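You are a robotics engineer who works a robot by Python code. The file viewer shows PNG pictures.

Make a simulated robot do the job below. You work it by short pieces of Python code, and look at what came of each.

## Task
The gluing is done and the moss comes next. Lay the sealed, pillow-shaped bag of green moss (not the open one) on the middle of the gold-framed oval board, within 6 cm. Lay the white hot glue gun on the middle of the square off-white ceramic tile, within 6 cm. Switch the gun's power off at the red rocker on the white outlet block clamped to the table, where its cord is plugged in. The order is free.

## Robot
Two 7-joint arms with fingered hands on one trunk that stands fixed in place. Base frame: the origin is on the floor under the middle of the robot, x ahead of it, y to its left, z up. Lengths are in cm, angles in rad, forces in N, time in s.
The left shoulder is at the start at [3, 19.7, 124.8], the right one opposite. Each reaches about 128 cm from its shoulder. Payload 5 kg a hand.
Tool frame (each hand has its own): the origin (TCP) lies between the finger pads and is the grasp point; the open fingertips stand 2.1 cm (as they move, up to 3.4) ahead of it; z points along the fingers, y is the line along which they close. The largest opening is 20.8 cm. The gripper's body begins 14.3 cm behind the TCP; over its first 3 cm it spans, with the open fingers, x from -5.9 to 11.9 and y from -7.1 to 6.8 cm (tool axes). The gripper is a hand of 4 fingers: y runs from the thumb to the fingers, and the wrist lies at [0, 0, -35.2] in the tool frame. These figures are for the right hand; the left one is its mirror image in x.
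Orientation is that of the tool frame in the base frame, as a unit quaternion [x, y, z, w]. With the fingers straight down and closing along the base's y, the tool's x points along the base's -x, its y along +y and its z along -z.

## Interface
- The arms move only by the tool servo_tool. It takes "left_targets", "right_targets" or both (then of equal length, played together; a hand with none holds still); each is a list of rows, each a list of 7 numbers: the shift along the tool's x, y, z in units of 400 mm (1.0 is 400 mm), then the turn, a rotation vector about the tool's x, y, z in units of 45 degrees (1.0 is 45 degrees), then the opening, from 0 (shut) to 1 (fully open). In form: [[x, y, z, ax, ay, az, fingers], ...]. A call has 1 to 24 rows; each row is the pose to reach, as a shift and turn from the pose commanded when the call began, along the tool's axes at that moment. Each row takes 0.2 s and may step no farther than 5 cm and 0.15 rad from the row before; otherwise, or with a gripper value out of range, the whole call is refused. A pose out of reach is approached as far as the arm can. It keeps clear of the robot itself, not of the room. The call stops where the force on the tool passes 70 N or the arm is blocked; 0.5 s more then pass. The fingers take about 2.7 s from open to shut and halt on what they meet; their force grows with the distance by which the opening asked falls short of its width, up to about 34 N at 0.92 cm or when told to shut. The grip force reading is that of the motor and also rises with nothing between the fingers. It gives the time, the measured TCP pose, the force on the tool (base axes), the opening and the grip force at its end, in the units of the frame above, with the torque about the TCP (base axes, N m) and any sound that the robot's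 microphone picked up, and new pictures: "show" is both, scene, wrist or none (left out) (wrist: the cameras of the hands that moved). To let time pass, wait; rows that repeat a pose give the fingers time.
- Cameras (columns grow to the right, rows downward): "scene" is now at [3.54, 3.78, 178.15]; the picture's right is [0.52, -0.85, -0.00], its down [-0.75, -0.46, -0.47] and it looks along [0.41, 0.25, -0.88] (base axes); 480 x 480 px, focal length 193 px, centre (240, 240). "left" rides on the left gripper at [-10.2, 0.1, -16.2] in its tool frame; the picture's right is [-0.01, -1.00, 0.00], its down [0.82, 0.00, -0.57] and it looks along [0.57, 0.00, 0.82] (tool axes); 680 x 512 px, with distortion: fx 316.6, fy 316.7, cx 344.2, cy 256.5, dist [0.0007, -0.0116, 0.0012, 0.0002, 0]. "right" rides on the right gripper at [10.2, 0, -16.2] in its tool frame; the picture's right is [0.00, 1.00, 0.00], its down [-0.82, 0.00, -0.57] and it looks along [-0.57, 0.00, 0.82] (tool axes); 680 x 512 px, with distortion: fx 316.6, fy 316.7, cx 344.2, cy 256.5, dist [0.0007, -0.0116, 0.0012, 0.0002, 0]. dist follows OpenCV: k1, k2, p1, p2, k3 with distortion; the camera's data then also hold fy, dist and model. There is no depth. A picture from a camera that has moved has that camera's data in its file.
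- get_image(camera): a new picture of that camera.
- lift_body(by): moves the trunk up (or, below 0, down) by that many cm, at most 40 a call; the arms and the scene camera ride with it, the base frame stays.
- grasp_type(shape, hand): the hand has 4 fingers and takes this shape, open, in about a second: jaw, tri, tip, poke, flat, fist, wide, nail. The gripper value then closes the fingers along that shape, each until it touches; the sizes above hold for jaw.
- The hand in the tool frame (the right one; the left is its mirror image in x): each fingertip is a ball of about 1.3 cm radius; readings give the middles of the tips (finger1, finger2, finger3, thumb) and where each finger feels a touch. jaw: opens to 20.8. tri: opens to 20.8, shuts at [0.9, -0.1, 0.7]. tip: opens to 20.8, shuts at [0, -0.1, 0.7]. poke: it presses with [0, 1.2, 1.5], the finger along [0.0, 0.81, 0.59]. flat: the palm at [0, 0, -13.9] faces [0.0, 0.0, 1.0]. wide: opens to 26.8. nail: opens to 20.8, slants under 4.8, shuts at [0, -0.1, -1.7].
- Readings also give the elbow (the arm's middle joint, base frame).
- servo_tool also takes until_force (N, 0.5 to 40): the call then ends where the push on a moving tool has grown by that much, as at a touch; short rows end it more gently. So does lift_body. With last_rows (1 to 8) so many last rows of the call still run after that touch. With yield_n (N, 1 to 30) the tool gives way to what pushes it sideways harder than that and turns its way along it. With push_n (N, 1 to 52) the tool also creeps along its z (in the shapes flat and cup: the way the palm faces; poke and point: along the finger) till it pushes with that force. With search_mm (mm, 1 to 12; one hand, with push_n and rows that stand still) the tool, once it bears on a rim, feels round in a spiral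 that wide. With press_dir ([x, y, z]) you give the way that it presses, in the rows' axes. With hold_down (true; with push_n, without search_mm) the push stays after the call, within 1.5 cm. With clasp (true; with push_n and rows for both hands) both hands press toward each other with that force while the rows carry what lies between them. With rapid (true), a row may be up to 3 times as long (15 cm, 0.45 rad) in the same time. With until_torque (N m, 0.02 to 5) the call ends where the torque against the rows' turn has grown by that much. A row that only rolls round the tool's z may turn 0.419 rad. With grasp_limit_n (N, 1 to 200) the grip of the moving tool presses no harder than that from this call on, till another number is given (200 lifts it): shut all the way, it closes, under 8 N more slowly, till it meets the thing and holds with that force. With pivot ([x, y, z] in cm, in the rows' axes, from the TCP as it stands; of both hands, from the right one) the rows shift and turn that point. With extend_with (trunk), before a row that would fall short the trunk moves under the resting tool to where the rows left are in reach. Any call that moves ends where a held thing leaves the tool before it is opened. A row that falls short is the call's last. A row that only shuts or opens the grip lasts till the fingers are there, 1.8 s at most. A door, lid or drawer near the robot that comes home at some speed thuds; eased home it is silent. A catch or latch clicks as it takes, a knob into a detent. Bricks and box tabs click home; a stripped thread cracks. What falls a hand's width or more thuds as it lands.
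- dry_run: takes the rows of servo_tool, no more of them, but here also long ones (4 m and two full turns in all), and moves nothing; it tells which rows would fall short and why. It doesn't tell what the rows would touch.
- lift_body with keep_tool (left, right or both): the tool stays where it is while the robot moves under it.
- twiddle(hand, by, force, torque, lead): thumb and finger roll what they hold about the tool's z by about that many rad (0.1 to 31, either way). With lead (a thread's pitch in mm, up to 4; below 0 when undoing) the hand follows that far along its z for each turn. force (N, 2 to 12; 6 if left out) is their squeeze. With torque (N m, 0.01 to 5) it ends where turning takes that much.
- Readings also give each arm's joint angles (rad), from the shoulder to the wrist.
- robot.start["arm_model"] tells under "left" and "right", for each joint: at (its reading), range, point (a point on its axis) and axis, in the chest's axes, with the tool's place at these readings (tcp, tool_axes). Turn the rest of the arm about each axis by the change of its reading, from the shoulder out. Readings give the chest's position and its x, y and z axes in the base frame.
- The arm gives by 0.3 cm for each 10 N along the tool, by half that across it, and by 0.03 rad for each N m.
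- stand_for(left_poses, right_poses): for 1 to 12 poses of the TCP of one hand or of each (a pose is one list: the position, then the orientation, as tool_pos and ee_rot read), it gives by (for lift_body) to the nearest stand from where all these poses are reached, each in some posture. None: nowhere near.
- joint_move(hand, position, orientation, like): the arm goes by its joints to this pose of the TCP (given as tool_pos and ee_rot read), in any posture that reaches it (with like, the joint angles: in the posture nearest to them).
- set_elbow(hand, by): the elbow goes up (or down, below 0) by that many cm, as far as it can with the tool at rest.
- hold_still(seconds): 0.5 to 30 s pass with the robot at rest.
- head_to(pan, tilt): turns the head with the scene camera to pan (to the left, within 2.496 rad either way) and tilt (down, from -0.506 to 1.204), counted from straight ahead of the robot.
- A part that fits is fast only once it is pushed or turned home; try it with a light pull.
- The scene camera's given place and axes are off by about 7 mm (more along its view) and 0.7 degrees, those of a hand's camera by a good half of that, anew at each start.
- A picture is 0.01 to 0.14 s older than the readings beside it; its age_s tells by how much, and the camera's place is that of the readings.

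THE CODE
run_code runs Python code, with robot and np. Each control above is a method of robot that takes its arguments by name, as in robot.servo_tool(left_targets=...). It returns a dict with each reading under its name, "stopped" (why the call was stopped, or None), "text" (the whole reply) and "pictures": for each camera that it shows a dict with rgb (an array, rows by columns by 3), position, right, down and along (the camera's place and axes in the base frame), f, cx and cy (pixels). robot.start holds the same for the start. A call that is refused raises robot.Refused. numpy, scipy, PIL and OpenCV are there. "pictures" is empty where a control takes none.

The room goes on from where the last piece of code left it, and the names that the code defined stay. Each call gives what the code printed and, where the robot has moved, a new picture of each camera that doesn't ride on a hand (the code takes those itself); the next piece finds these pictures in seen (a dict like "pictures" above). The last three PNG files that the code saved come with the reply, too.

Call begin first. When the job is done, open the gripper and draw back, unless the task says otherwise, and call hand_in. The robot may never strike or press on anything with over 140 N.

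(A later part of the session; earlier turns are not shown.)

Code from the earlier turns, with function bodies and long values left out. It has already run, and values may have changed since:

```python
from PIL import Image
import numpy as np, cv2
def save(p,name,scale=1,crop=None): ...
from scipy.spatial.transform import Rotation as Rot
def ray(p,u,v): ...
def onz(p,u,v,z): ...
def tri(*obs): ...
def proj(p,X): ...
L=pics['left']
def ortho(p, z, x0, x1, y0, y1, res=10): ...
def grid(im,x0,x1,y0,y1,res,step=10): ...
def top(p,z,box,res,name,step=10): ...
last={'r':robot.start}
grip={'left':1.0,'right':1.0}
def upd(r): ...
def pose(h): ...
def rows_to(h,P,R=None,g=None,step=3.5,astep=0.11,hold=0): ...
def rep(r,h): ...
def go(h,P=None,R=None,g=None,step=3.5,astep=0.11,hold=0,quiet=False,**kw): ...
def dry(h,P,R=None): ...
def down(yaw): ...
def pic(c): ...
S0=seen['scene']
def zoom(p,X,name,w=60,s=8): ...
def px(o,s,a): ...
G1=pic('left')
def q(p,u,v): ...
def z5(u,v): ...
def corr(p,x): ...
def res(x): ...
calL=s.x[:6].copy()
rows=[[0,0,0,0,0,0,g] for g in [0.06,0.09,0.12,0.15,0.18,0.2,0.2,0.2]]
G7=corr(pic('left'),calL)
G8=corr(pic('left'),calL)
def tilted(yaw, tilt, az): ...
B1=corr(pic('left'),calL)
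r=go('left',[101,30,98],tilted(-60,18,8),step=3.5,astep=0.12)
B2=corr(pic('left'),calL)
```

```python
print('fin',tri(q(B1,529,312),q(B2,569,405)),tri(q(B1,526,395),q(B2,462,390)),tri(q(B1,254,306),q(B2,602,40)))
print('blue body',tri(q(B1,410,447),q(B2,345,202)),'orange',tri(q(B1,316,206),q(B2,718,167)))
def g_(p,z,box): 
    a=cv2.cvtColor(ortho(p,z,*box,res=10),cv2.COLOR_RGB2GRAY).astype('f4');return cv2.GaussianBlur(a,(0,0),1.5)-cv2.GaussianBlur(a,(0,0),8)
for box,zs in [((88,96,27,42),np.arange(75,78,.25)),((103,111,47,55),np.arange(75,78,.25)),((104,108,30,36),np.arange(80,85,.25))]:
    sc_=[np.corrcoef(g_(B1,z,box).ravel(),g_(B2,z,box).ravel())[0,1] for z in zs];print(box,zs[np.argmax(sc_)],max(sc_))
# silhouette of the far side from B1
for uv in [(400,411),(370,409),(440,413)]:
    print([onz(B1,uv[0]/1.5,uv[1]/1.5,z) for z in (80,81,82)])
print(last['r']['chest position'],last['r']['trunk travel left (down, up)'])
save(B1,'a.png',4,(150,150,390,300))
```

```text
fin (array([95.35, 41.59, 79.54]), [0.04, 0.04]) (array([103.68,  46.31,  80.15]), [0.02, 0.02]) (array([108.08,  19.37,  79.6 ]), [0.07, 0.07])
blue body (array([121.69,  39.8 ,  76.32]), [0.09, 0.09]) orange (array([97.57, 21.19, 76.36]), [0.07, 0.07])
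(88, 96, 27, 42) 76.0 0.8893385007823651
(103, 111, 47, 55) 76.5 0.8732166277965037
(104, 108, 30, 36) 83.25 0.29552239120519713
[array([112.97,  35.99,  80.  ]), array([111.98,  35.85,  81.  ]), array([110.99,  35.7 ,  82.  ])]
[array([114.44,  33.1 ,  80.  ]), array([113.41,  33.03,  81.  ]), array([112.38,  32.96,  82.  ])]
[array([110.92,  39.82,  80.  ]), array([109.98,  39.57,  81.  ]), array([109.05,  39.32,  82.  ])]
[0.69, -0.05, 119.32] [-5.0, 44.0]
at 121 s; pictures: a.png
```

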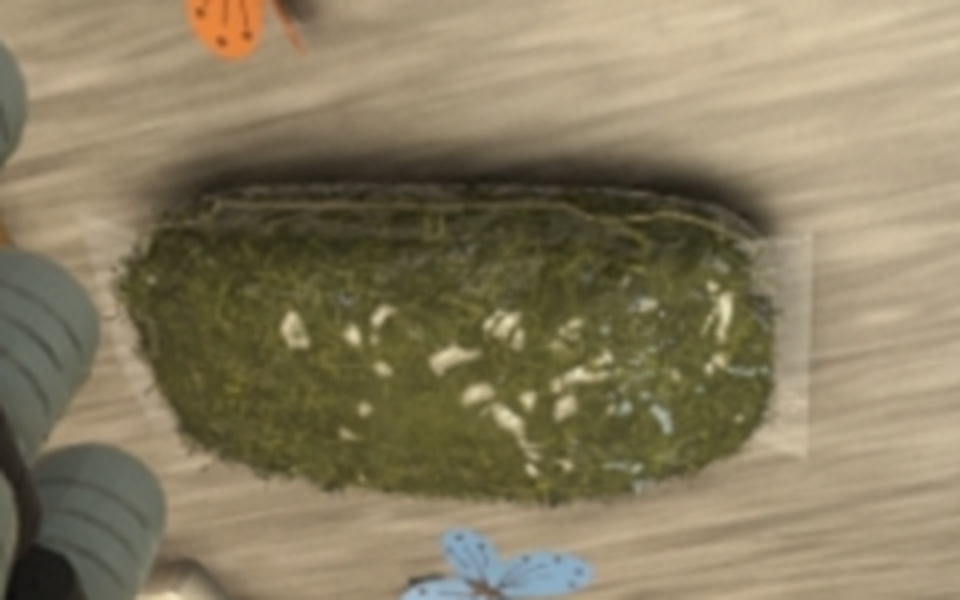

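```python
def lean(phi,al,be):
    # closing axis toward azimuth phi; al: lean about the closing axis; be: far side raised
    R=down(phi-90)
    return R*Rot.from_euler('x',-be,degrees=True)*Rot.from_euler('y',-al,degrees=True)
RB=lean(37,25,9);print(RB.as_matrix().T)
PB=np.array([105.4,33.7,80.2])
for y in (8.55,6.9):
    print([PB+RB.apply(t) for t in [(-3.7,y,.95),(0,y,.95),(3.7,y,.95),(0,-y,.95)]])
r=upd(robot.lift_body(by=-4.8,keep_tool='left'));rep(r,'left')
print(np.linalg.norm(PB+RB.apply([0,0,-35.2])-np.array(r['chest position'])-[2.54,19.55,.2]))
dry('left',PB,RB)
```

```text
[[-0.49  0.76 -0.42]
 [ 0.79  0.59  0.16]
 [ 0.37 -0.25 -0.9 ]]
[array([114.32,  35.72,  82.23]), array([112.49,  38.54,  80.69]), array([110.67,  41.37,  79.14]), array([99.  , 28.38, 78.01])]
[array([113.01,  34.74,  81.97]), array([111.19,  37.56,  80.43]), array([109.37,  40.39,  78.88]), array([100.31,  29.36,  78.27])]
t=122.0 stop=None pos=[101.1, 30.36, 97.92] q=[0.495, 0.854, 0.097, 0.124] F=[1.3, 1.1, 0.3] T=[-0.04, 0.03, 0.02] open=20.74 gf=0.2 elbow=[45.66, 32.76, 133.55]
92.29982134807473
every row is in reach
left fingertips at the last pose, as now bent (base frame): [[116.8, 37.5, 82.9], [115.0, 40.3, 81.3], [113.2, 43.1, 79.8], [96.2, 26.2, 77.7]]
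at 122 s; pictures: scene
```

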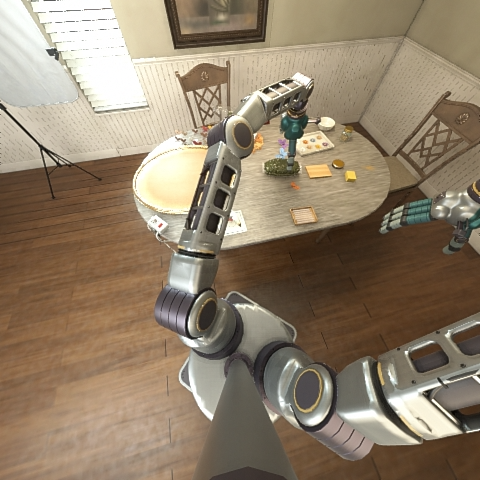

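```python
r=go('left',PB+[-1,0,14],RB,g=0.7,step=2,astep=0.07,hold=3)
r=go('left',PB+[0,0,7],RB,step=1.5,hold=2,until_force=3)
print(r['left_fingertips'])
B3=corr(pic('left'),calL);save(B3,'a.png',1.5)
```

```text
t=124.6 stop=None pos=[104.43, 33.52, 94.34] q=[0.45, 0.864, -0.027, 0.226] F=[0.3, 0.2, 1.0] T=[-0.03, -0.06, 0.03] open=14.45 gf=0.1 elbow=[46.92, 36.21, 124.99]
    left_mean force : [0.16, -0.1, 0.09]
    right_mean force : [0.06, 0.05, 0.04]
    left joints allow a turn about the tool's z of : [3.491, -2.618]
t=128.1 stop=None pos=[105.41, 33.74, 87.04] q=[0.449, 0.864, -0.028, 0.226] F=[0.3, 0.4, -0.3] T=[0.04, 0.0, 0.01] open=14.45 gf=0.1 elbow=[48.26, 35.08, 120.32]
    left_mean force : [0.35, 0.06, -0.56]
    right_mean force : [-0.18, -0.12, 0.15]
    left joints allow a turn about the tool's z of : [3.491, -2.618]
[[-3.69, 8.64, 0.74], [-0.04, 8.52, 0.91], [3.71, 8.6, 0.76], [0.02, -8.97, 0.6]]
at 128 s; pictures: scene, a.png
```

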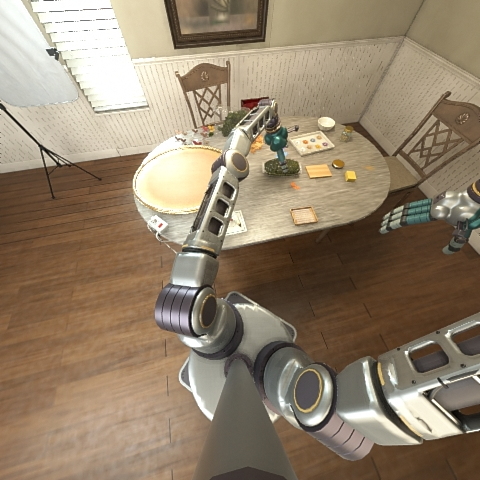

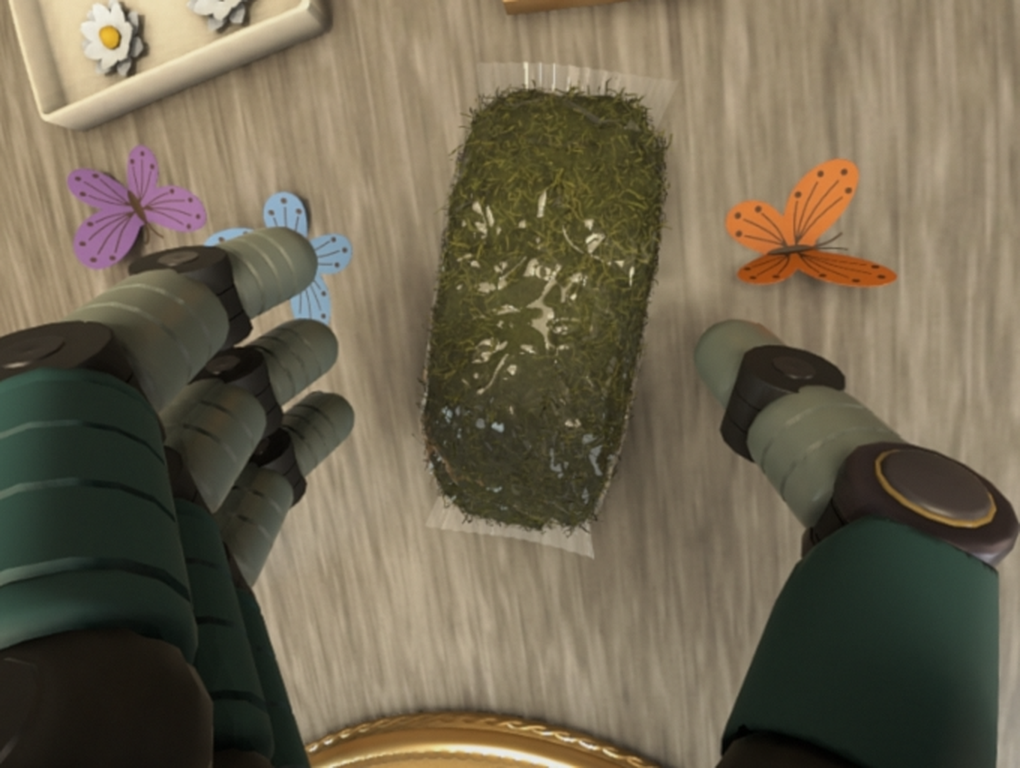

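```python
r=go('left',PB+[0,0,0.2],RB,step=0.5,until_force=2.5)
B4=corr(pic('left'),calL);save(B4,'a.png',1.5)
```

```text
t=131.4 stop=None pos=[105.56, 33.51, 80.43] q=[0.449, 0.863, -0.027, 0.23] F=[0.1, 0.2, 0.6] T=[-0.02, -0.02, 0.01] open=14.45 gf=0.0 elbow=[48.12, 35.84, 117.3]
    left joints allow a turn about the tool's z of : [3.491, -2.618]
at 131 s; pictures: scene, a.png
```

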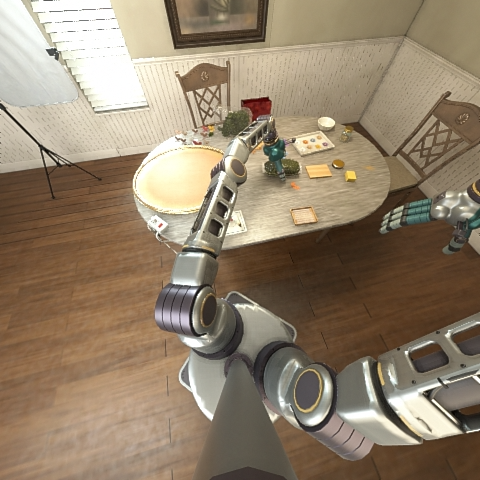

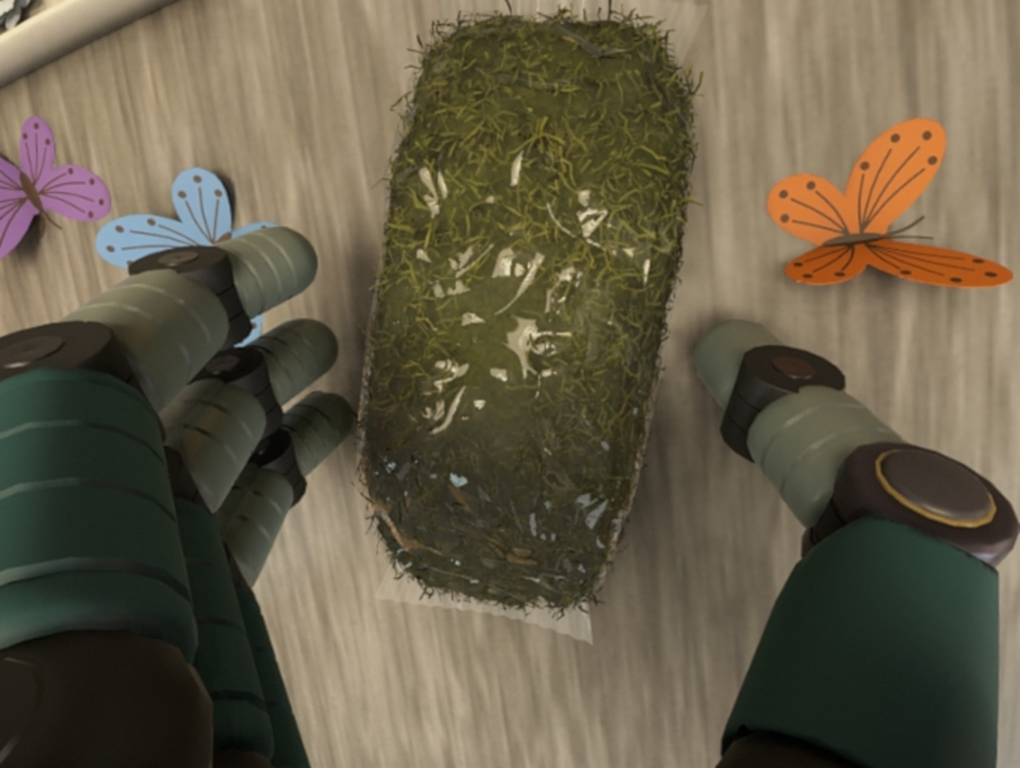

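```python
rows=[[0,0,0,0,0,0,g] for g in [0.66,0.62,0.58,0.54,0.5,0.46,0.42,0.38,0.34,0.3,0.3,0.3,0.3,0.3]]
r=upd(robot.servo_tool(left_targets=rows,grasp_limit_n=12));grip['left']=0.3;rep(r,'left');print(r['left_fingertips'])
p,R=pose('left')
print([None if t is None else p+R.apply(t) for t in r.get('left_touch',[])])
B5=corr(pic('left'),calL);save(B5,'a.png',1.5)
```

```text
t=136.9 stop=None pos=[105.55, 33.55, 80.45] q=[0.449, 0.863, -0.026, 0.231] F=[-0.2, 0.0, 1.5] T=[0.07, -0.04, 0.01] open=5.9 gf=1.2 elbow=[48.43, 35.76, 117.49]
    left_mean force : [0.1, 0.14, 0.28]
    right_mean force : [-0.09, 0.02, 0.04]
    left joints allow a turn about the tool's z of : [3.491, -2.618]
[[-3.68, 4.35, 0.78], [-0.03, 4.36, 0.77], [3.69, 4.32, 0.91], [0.01, -4.49, 0.57]]
[]
at 137 s; pictures: scene, a.png
```

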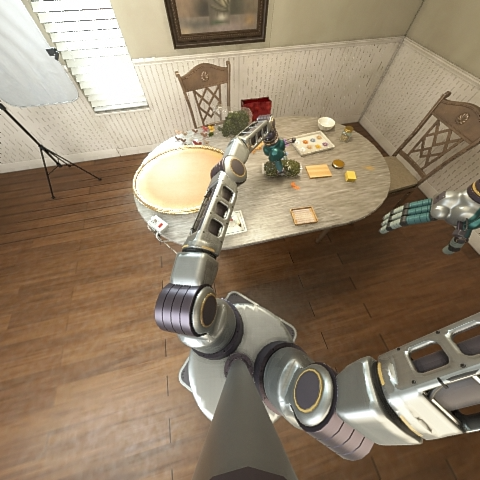

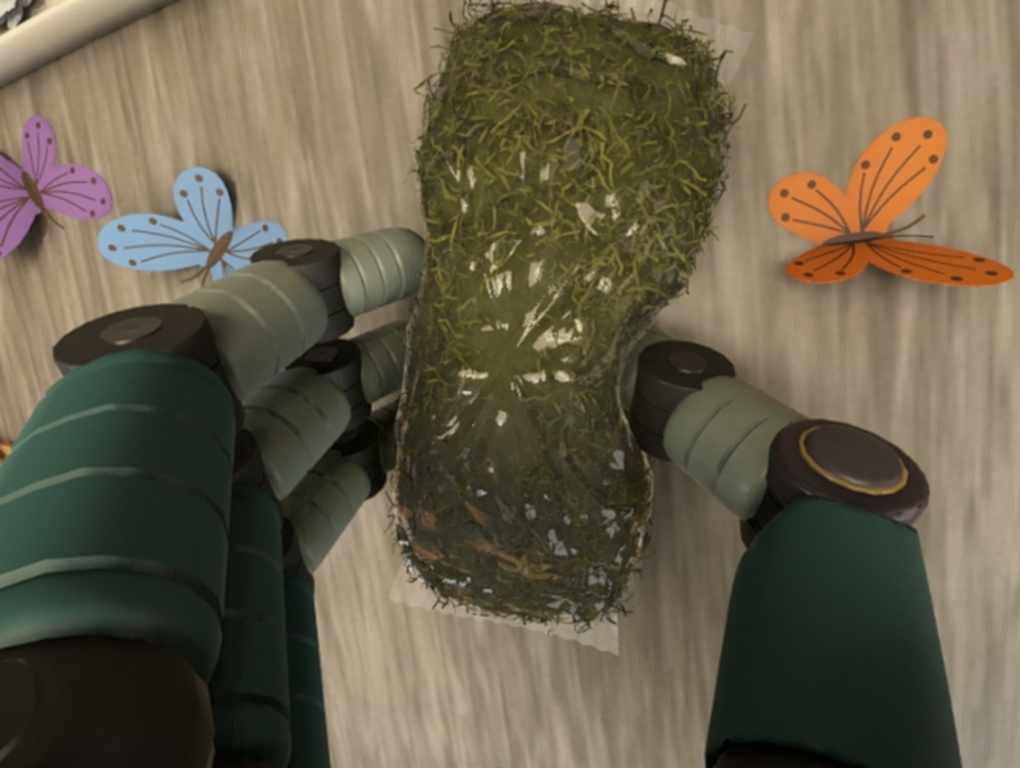

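```python
r=go('left',None,None,g=0.22,hold=4)
p,R=pose('left')
r=go('left',p+[-0.5,0,4],R,step=0.5,hold=3)
B6=corr(pic('left'),calL);save(B6,'a.png',1.5)
save(pic('scene'),'b.png',8,(230,120,330,200))
```

```text
t=140.8 stop=None pos=[105.56, 33.54, 80.46] q=[0.449, 0.863, -0.026, 0.231] F=[1.1, 0.1, 0.9] T=[0.07, -0.03, -0.05] open=4.77 gf=11.4 elbow=[48.43, 35.76, 117.49]
    left_mean force : [0.7, 0.41, 1.0]
    right_mean force : [0.02, -0.12, -0.05]
    left joints allow a turn about the tool's z of : [3.491, -2.618]
t=143.5 stop=None pos=[104.9, 33.6, 84.37] q=[0.449, 0.863, -0.027, 0.23] F=[-0.3, -0.2, -1.1] T=[0.0, 0.03, 0.02] open=4.61 gf=1.2 elbow=[47.28, 37.58, 120.91]
    left_mean force : [0.03, -0.01, -0.56]
    right_mean force : [0.33, 0.11, 0.08]
    left joints allow a turn about the tool's z of : [3.491, -2.618]
at 144 s; pictures: scene, a.png, b.png
```

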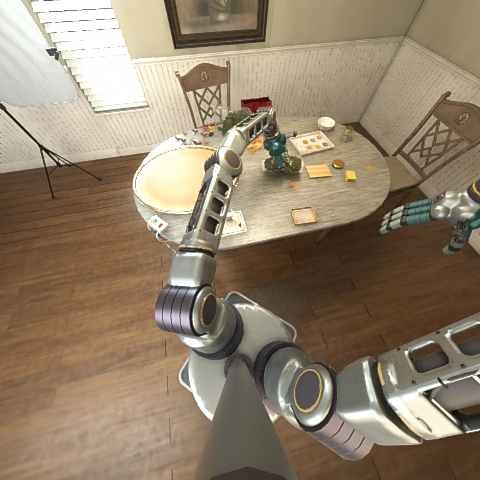

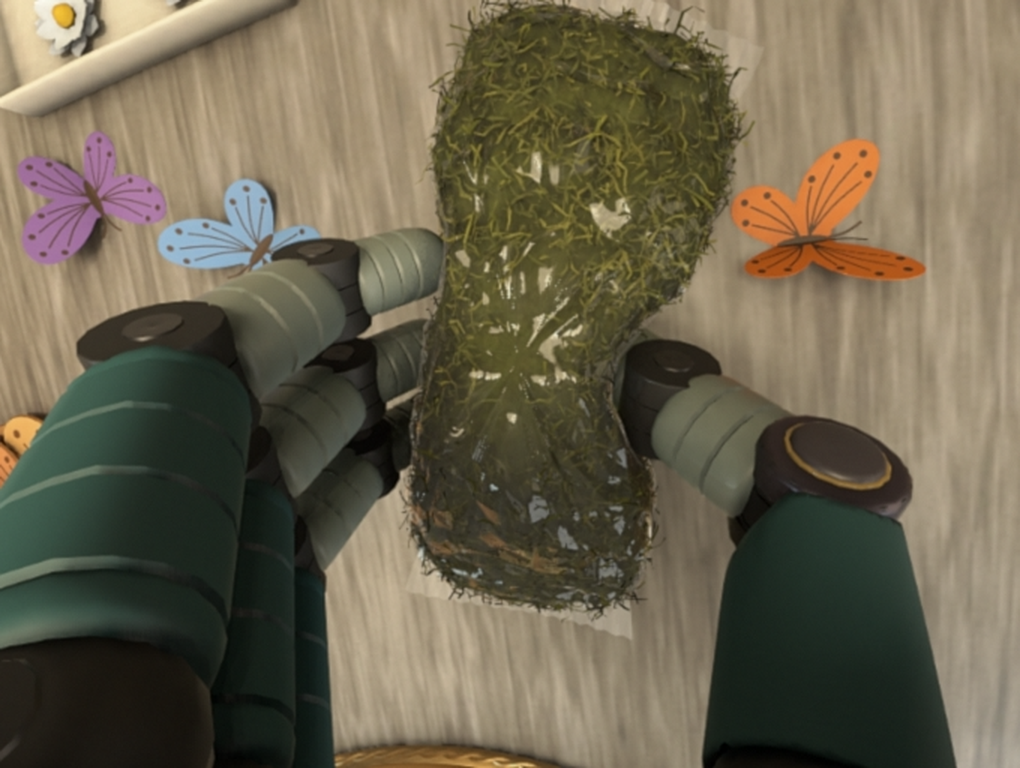

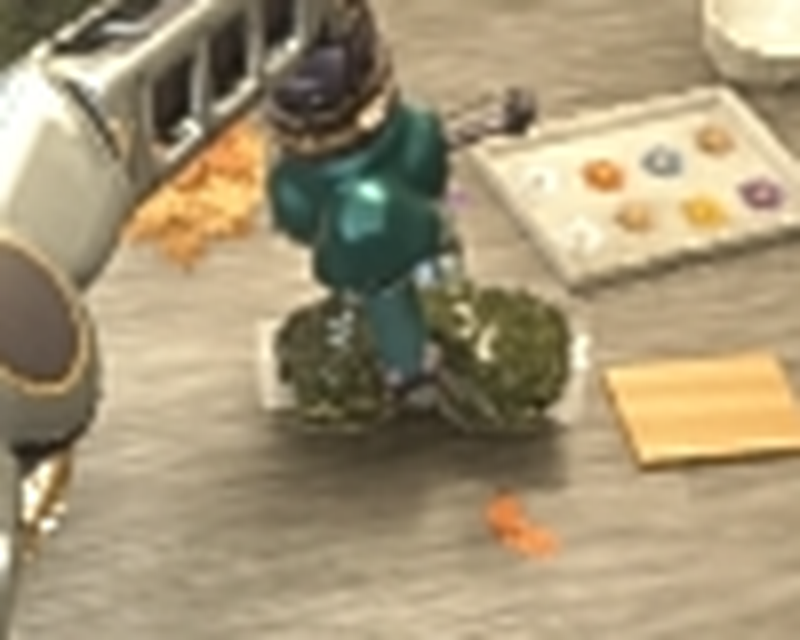

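```python
pts=[]
for P,uvs in [(corr(L,calL),[(10,90),(60,175),(215,298),(290,320),(380,327),(470,310),(570,250),(660,160),(720,65),(750,5)]),
              (corr(G1,calL),[(768,40),(762,150),(735,270),(680,380),(560,483),(450,516),(350,520),(280,513)]),
              (B2,[(510,517),(440,524),(385,565),(368,620),(385,680),(430,740),(600,535),(690,585)]),
              (B1,[(693,350),(715,420),(765,468),(715,255),(790,150),(900,50)])]:
    pts+=[onz(P,u/1.5,v/1.5,78.2)[:2] for u,v in uvs]
print(cv2.fitEllipse(np.array(pts,'f4')))
r=go('left',[102,35,91],RB,step=1.2)
RP=lean(50,25,9)
dry('left',[68.6,83.3,89],RP)
r=go('left',[68.6,83.3,89],RP,step=2.0,astep=0.05)
B7=corr(pic('left'),calL);save(B7,'a.png',1.5)
```

```text
((69.16714477539062, 82.83203887939453), (56.541622161865234, 67.04141998291016), 44.95469665527344)
t=145.7 stop=None pos=[101.94, 35.05, 90.97] q=[0.449, 0.864, -0.029, 0.228] F=[0.6, -0.2, -2.2] T=[0.0, -0.04, 0.01] open=4.61 gf=0.9 elbow=[44.12, 41.22, 127.12]
    left joints allow a turn about the tool's z of : [3.665, -2.618]
every row is in reach
left fingertips at the last pose, as now bent (base frame): [[73.8, 83.6, 90.5], [71.5, 86.0, 88.9], [69.1, 88.4, 87.3], [66.5, 80.2, 87.9]]
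t=153.7 stop=None pos=[68.53, 83.21, 89.13] q=[0.346, 0.91, -0.004, 0.229] F=[0.2, -0.2, -0.9] T=[-0.03, -0.02, 0.0] open=4.6 gf=1.3 elbow=[19.41, 62.1, 130.24]
    left joints allow a turn about the tool's z of : [3.316, -3.316]
at 154 s; pictures: scene, a.png
```

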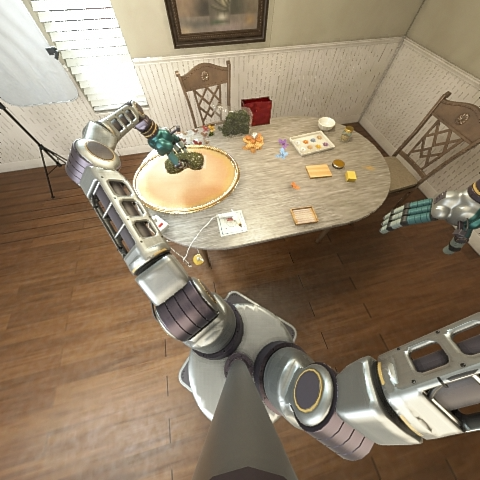

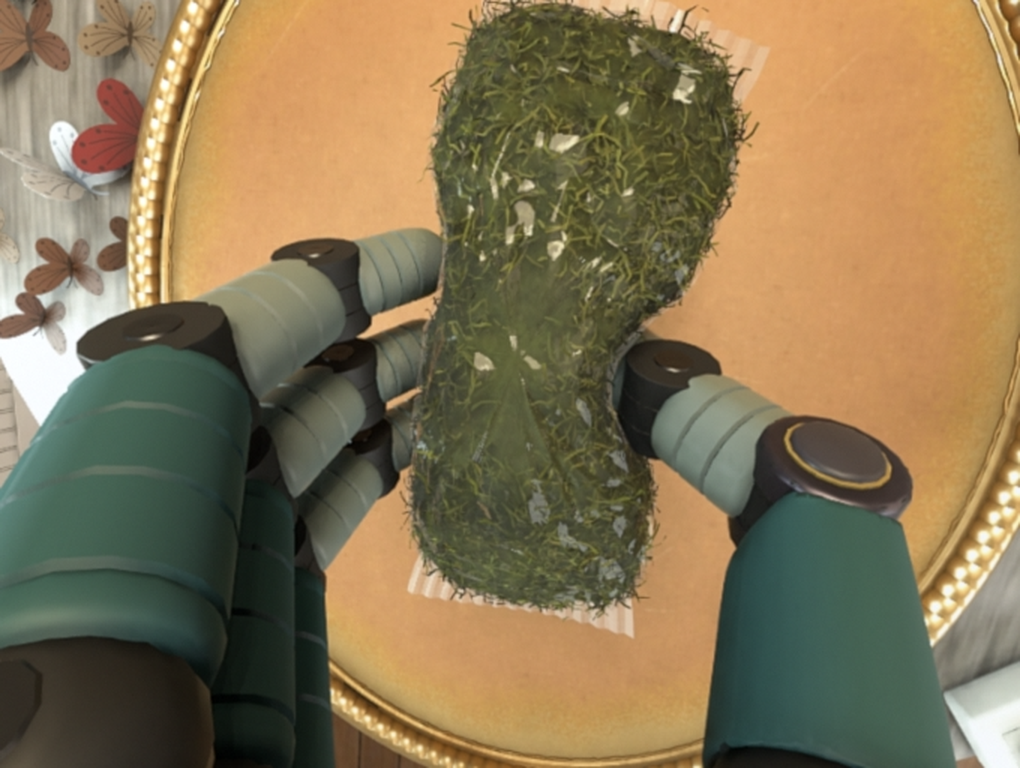

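```python
r=go('left',[69.0,83.6,83],RP,step=1.0,until_force=3)
r=go('left',[69.0,83.6,81.15],RP,step=0.25,until_force=3)
rows=[[0,0,0,0,0,0,float(g)] for g in list(np.linspace(0.25,0.8,16))+[0.8]*4]
r=upd(robot.servo_tool(left_targets=rows));grip['left']=0.8;rep(r,'left')
B8=corr(pic('left'),calL);save(B8,'a.png',1.5)
```

```text
t=157.5 stop=None pos=[69.32, 83.8, 82.93] q=[0.351, 0.908, -0.001, 0.231] F=[-0.4, -0.2, -1.5] T=[-0.01, 0.01, -0.02] open=4.6 gf=1.2 elbow=[20.0, 63.03, 126.15]
    left joints allow a turn about the tool's z of : [3.316, -3.316]
t=160.1 stop=stopped in row 8 (left hand): the force on the tool changed by as much as was asked; the commanded pose now lies on the row's line, as far along as the tool got pos=[68.95, 83.49, 81.32] q=[0.351, 0.908, 0.0, 0.23] F=[1.2, 0.2, 2.9] T=[0.14, -0.04, 0.01] open=4.59 gf=0.8 elbow=[20.04, 63.01, 125.87]
    left joints allow a turn about the tool's z of : [3.316, -3.316]
    stopped in row 8 (left hand) : the force on the tool changed by as much as was asked; the commanded pose now lies on the row's line, as far along as the tool got
t=170.3 stop=None pos=[68.87, 83.51, 81.51] q=[0.35, 0.908, -0.001, 0.231] F=[0.2, 1.0, 0.1] T=[-0.02, 0.01, 0.01] open=16.37 gf=0.1 elbow=[20.04, 63.01, 125.87]
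    left_mean force : [0.09, -0.06, 0.29]
    right_mean force : [-0.03, -0.02, -0.06]
    left joints allow a turn about the tool's z of : [3.316, -3.316]
at 170 s; pictures: scene, a.png
```

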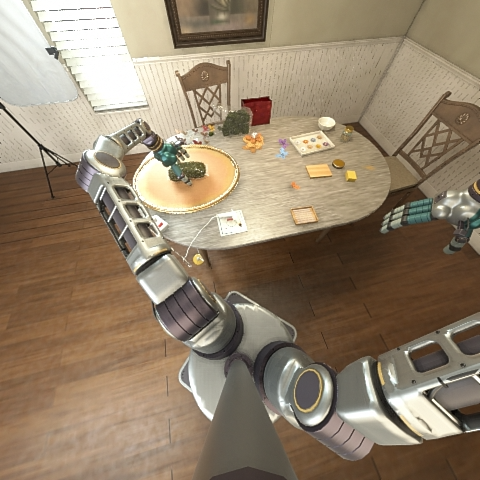

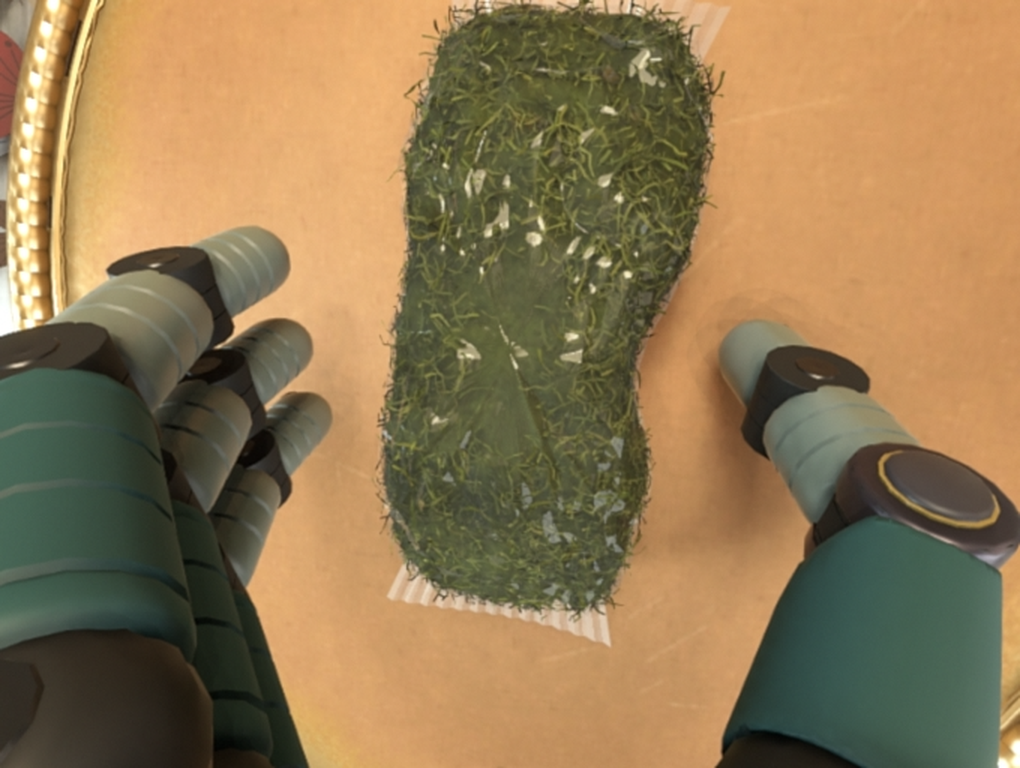

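```python
r=go('left',[68.9,83.5,92],RP,step=1.5)
r=go('left',[66,85,110],RP,step=3,g=1.0,hold=2)
B9=corr(pic('left'),calL);top(B9,79.5,(30,105,45,120),12,'a.png')
r=upd(robot.lift_body(by=9.5));rep(r,'left')
r=go('left',[31,56,104],down(-95),step=3.5)
F1=corr(pic('left'),calL);zoom(F1,[30.3,69.8,79.8],'b.png',w=45,s=9)
r=go('left',[2,100,110],down(-95),step=3.5)
r=upd(robot.hold_still(seconds=3))
S1=pic('scene')
a=ortho(S0,77.5,20,160,-40,130,res=4);b=ortho(S1,77.5,20,160,-40,130,res=4)
Image.fromarray(np.hstack([grid(a,20,160,-40,130,4,20),grid(b,20,160,-40,130,4,20)])).save('c.png')
```

```text
t=172.2 stop=None pos=[69.2, 83.44, 91.95] q=[0.349, 0.909, -0.003, 0.227] F=[0.5, 0.1, -0.1] T=[0.01, -0.01, -0.03] open=16.38 gf=0.1 elbow=[20.24, 61.19, 130.99]
    left joints allow a turn about the tool's z of : [3.316, -3.142]
t=174.4 stop=None pos=[65.92, 85.05, 110.03] q=[0.348, 0.909, -0.002, 0.227] F=[-1.0, -0.2, 1.0] T=[0.01, 0.0, 0.01] open=20.73 gf=0.1 elbow=[20.32, 59.04, 136.26]
    left_mean force : [-0.81, -0.55, 1.1]
    right_mean force : [0.05, 0.05, 0.05]
    left joints allow a turn about the tool's z of : [3.142, -2.967]
t=176.1 stop=None pos=[65.91, 85.11, 119.33] q=[0.348, 0.909, -0.002, 0.227] F=[0.5, 0.6, -1.1] T=[-0.01, 0.01, -0.03] open=20.73 gf=0.0 elbow=[20.25, 59.37, 145.75]
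t=180.3 stop=None pos=[31.24, 56.07, 103.6] q=[0.735, 0.678, 0.001, 0.001] F=[1.0, 0.5, 0.8] T=[-0.04, 0.02, 0.01] open=20.73 gf=0.1 elbow=[6.37, 34.82, 169.73]
    left joints allow a turn about the tool's z of : [2.269, -4.014]
b.png origin 314 186 scale 9
t=184.0 stop=None pos=[1.89, 99.98, 110.37] q=[0.738, 0.674, 0.001, 0.0] F=[-0.7, 0.5, -0.3] T=[0.1, 0.07, -0.02] open=20.73 gf=0.1 elbow=[-3.23, 56.29, 154.16]
    left joints allow a turn about the tool's z of : [1.571, -4.887]
at 187 s; pictures: scene, a.png, b.png, c.png
```

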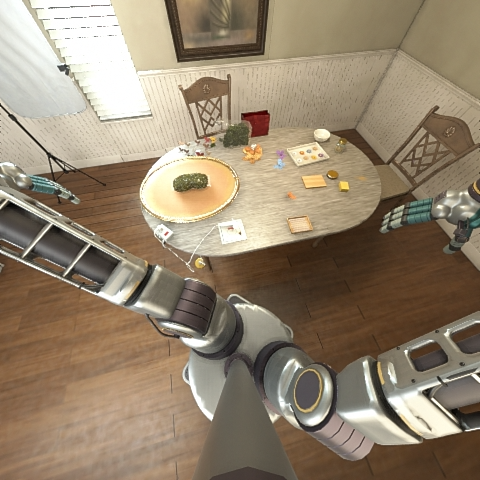

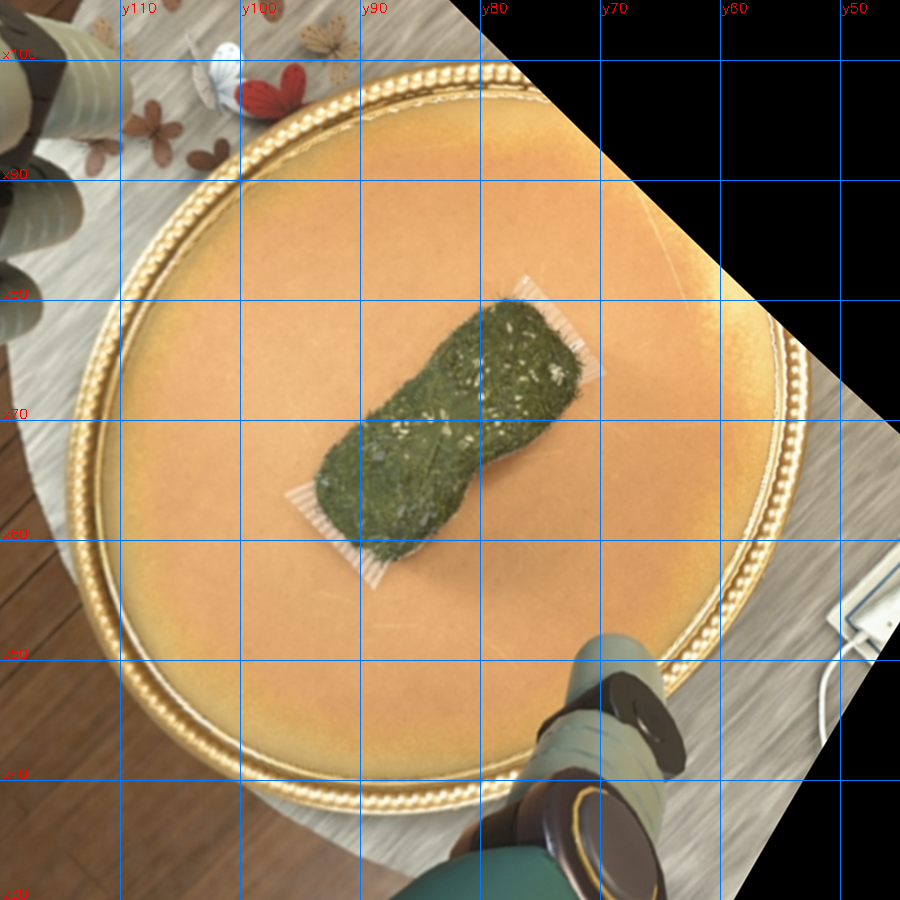

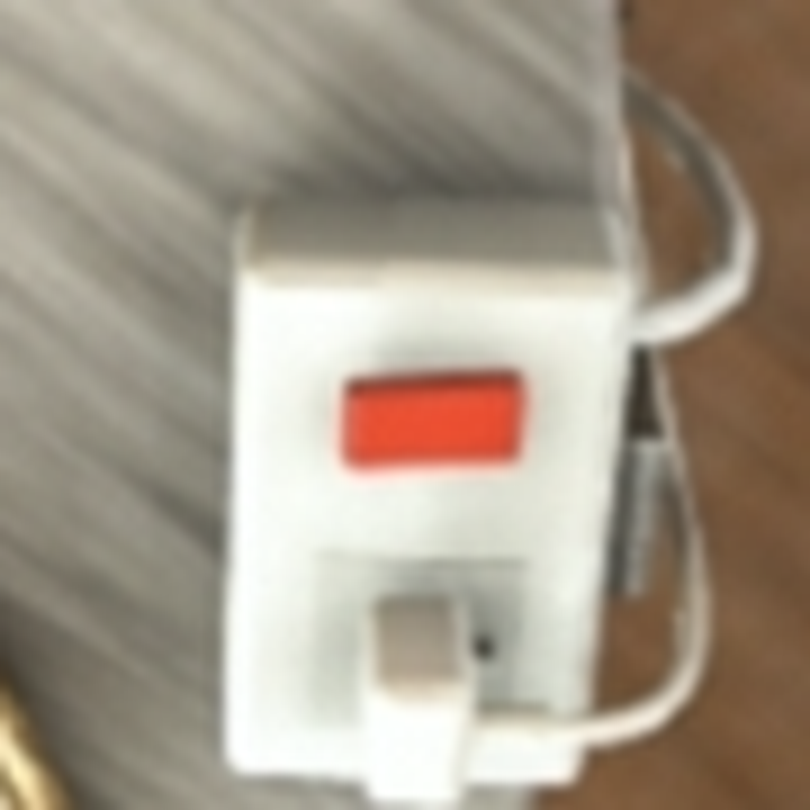

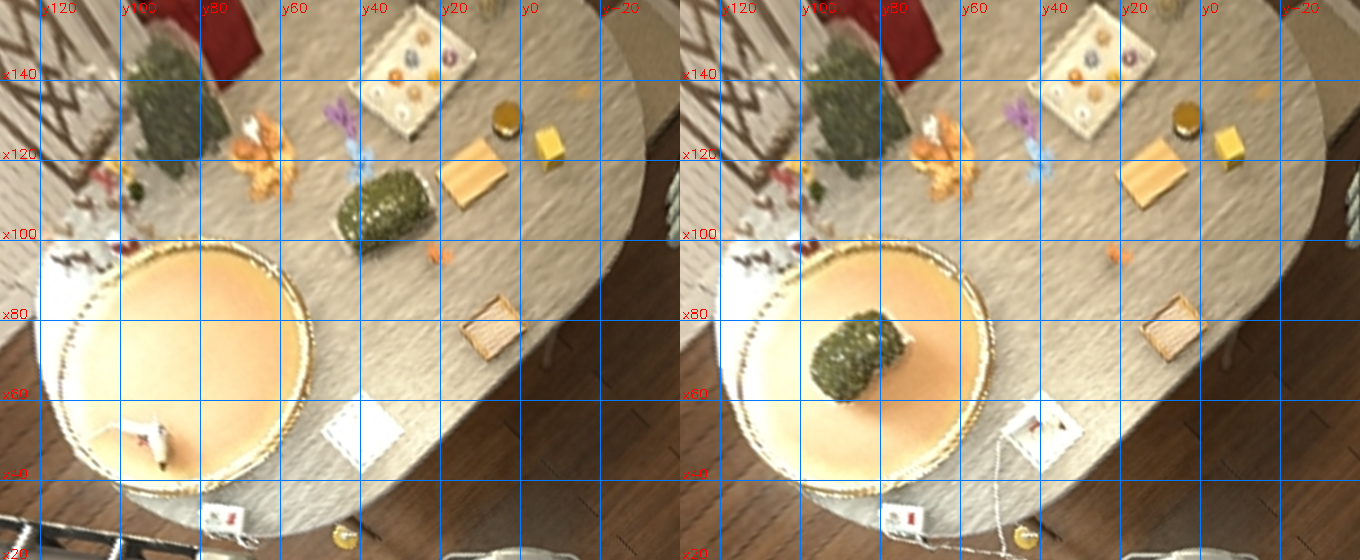

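Request:
hand_in()

```text
Handed in.
```

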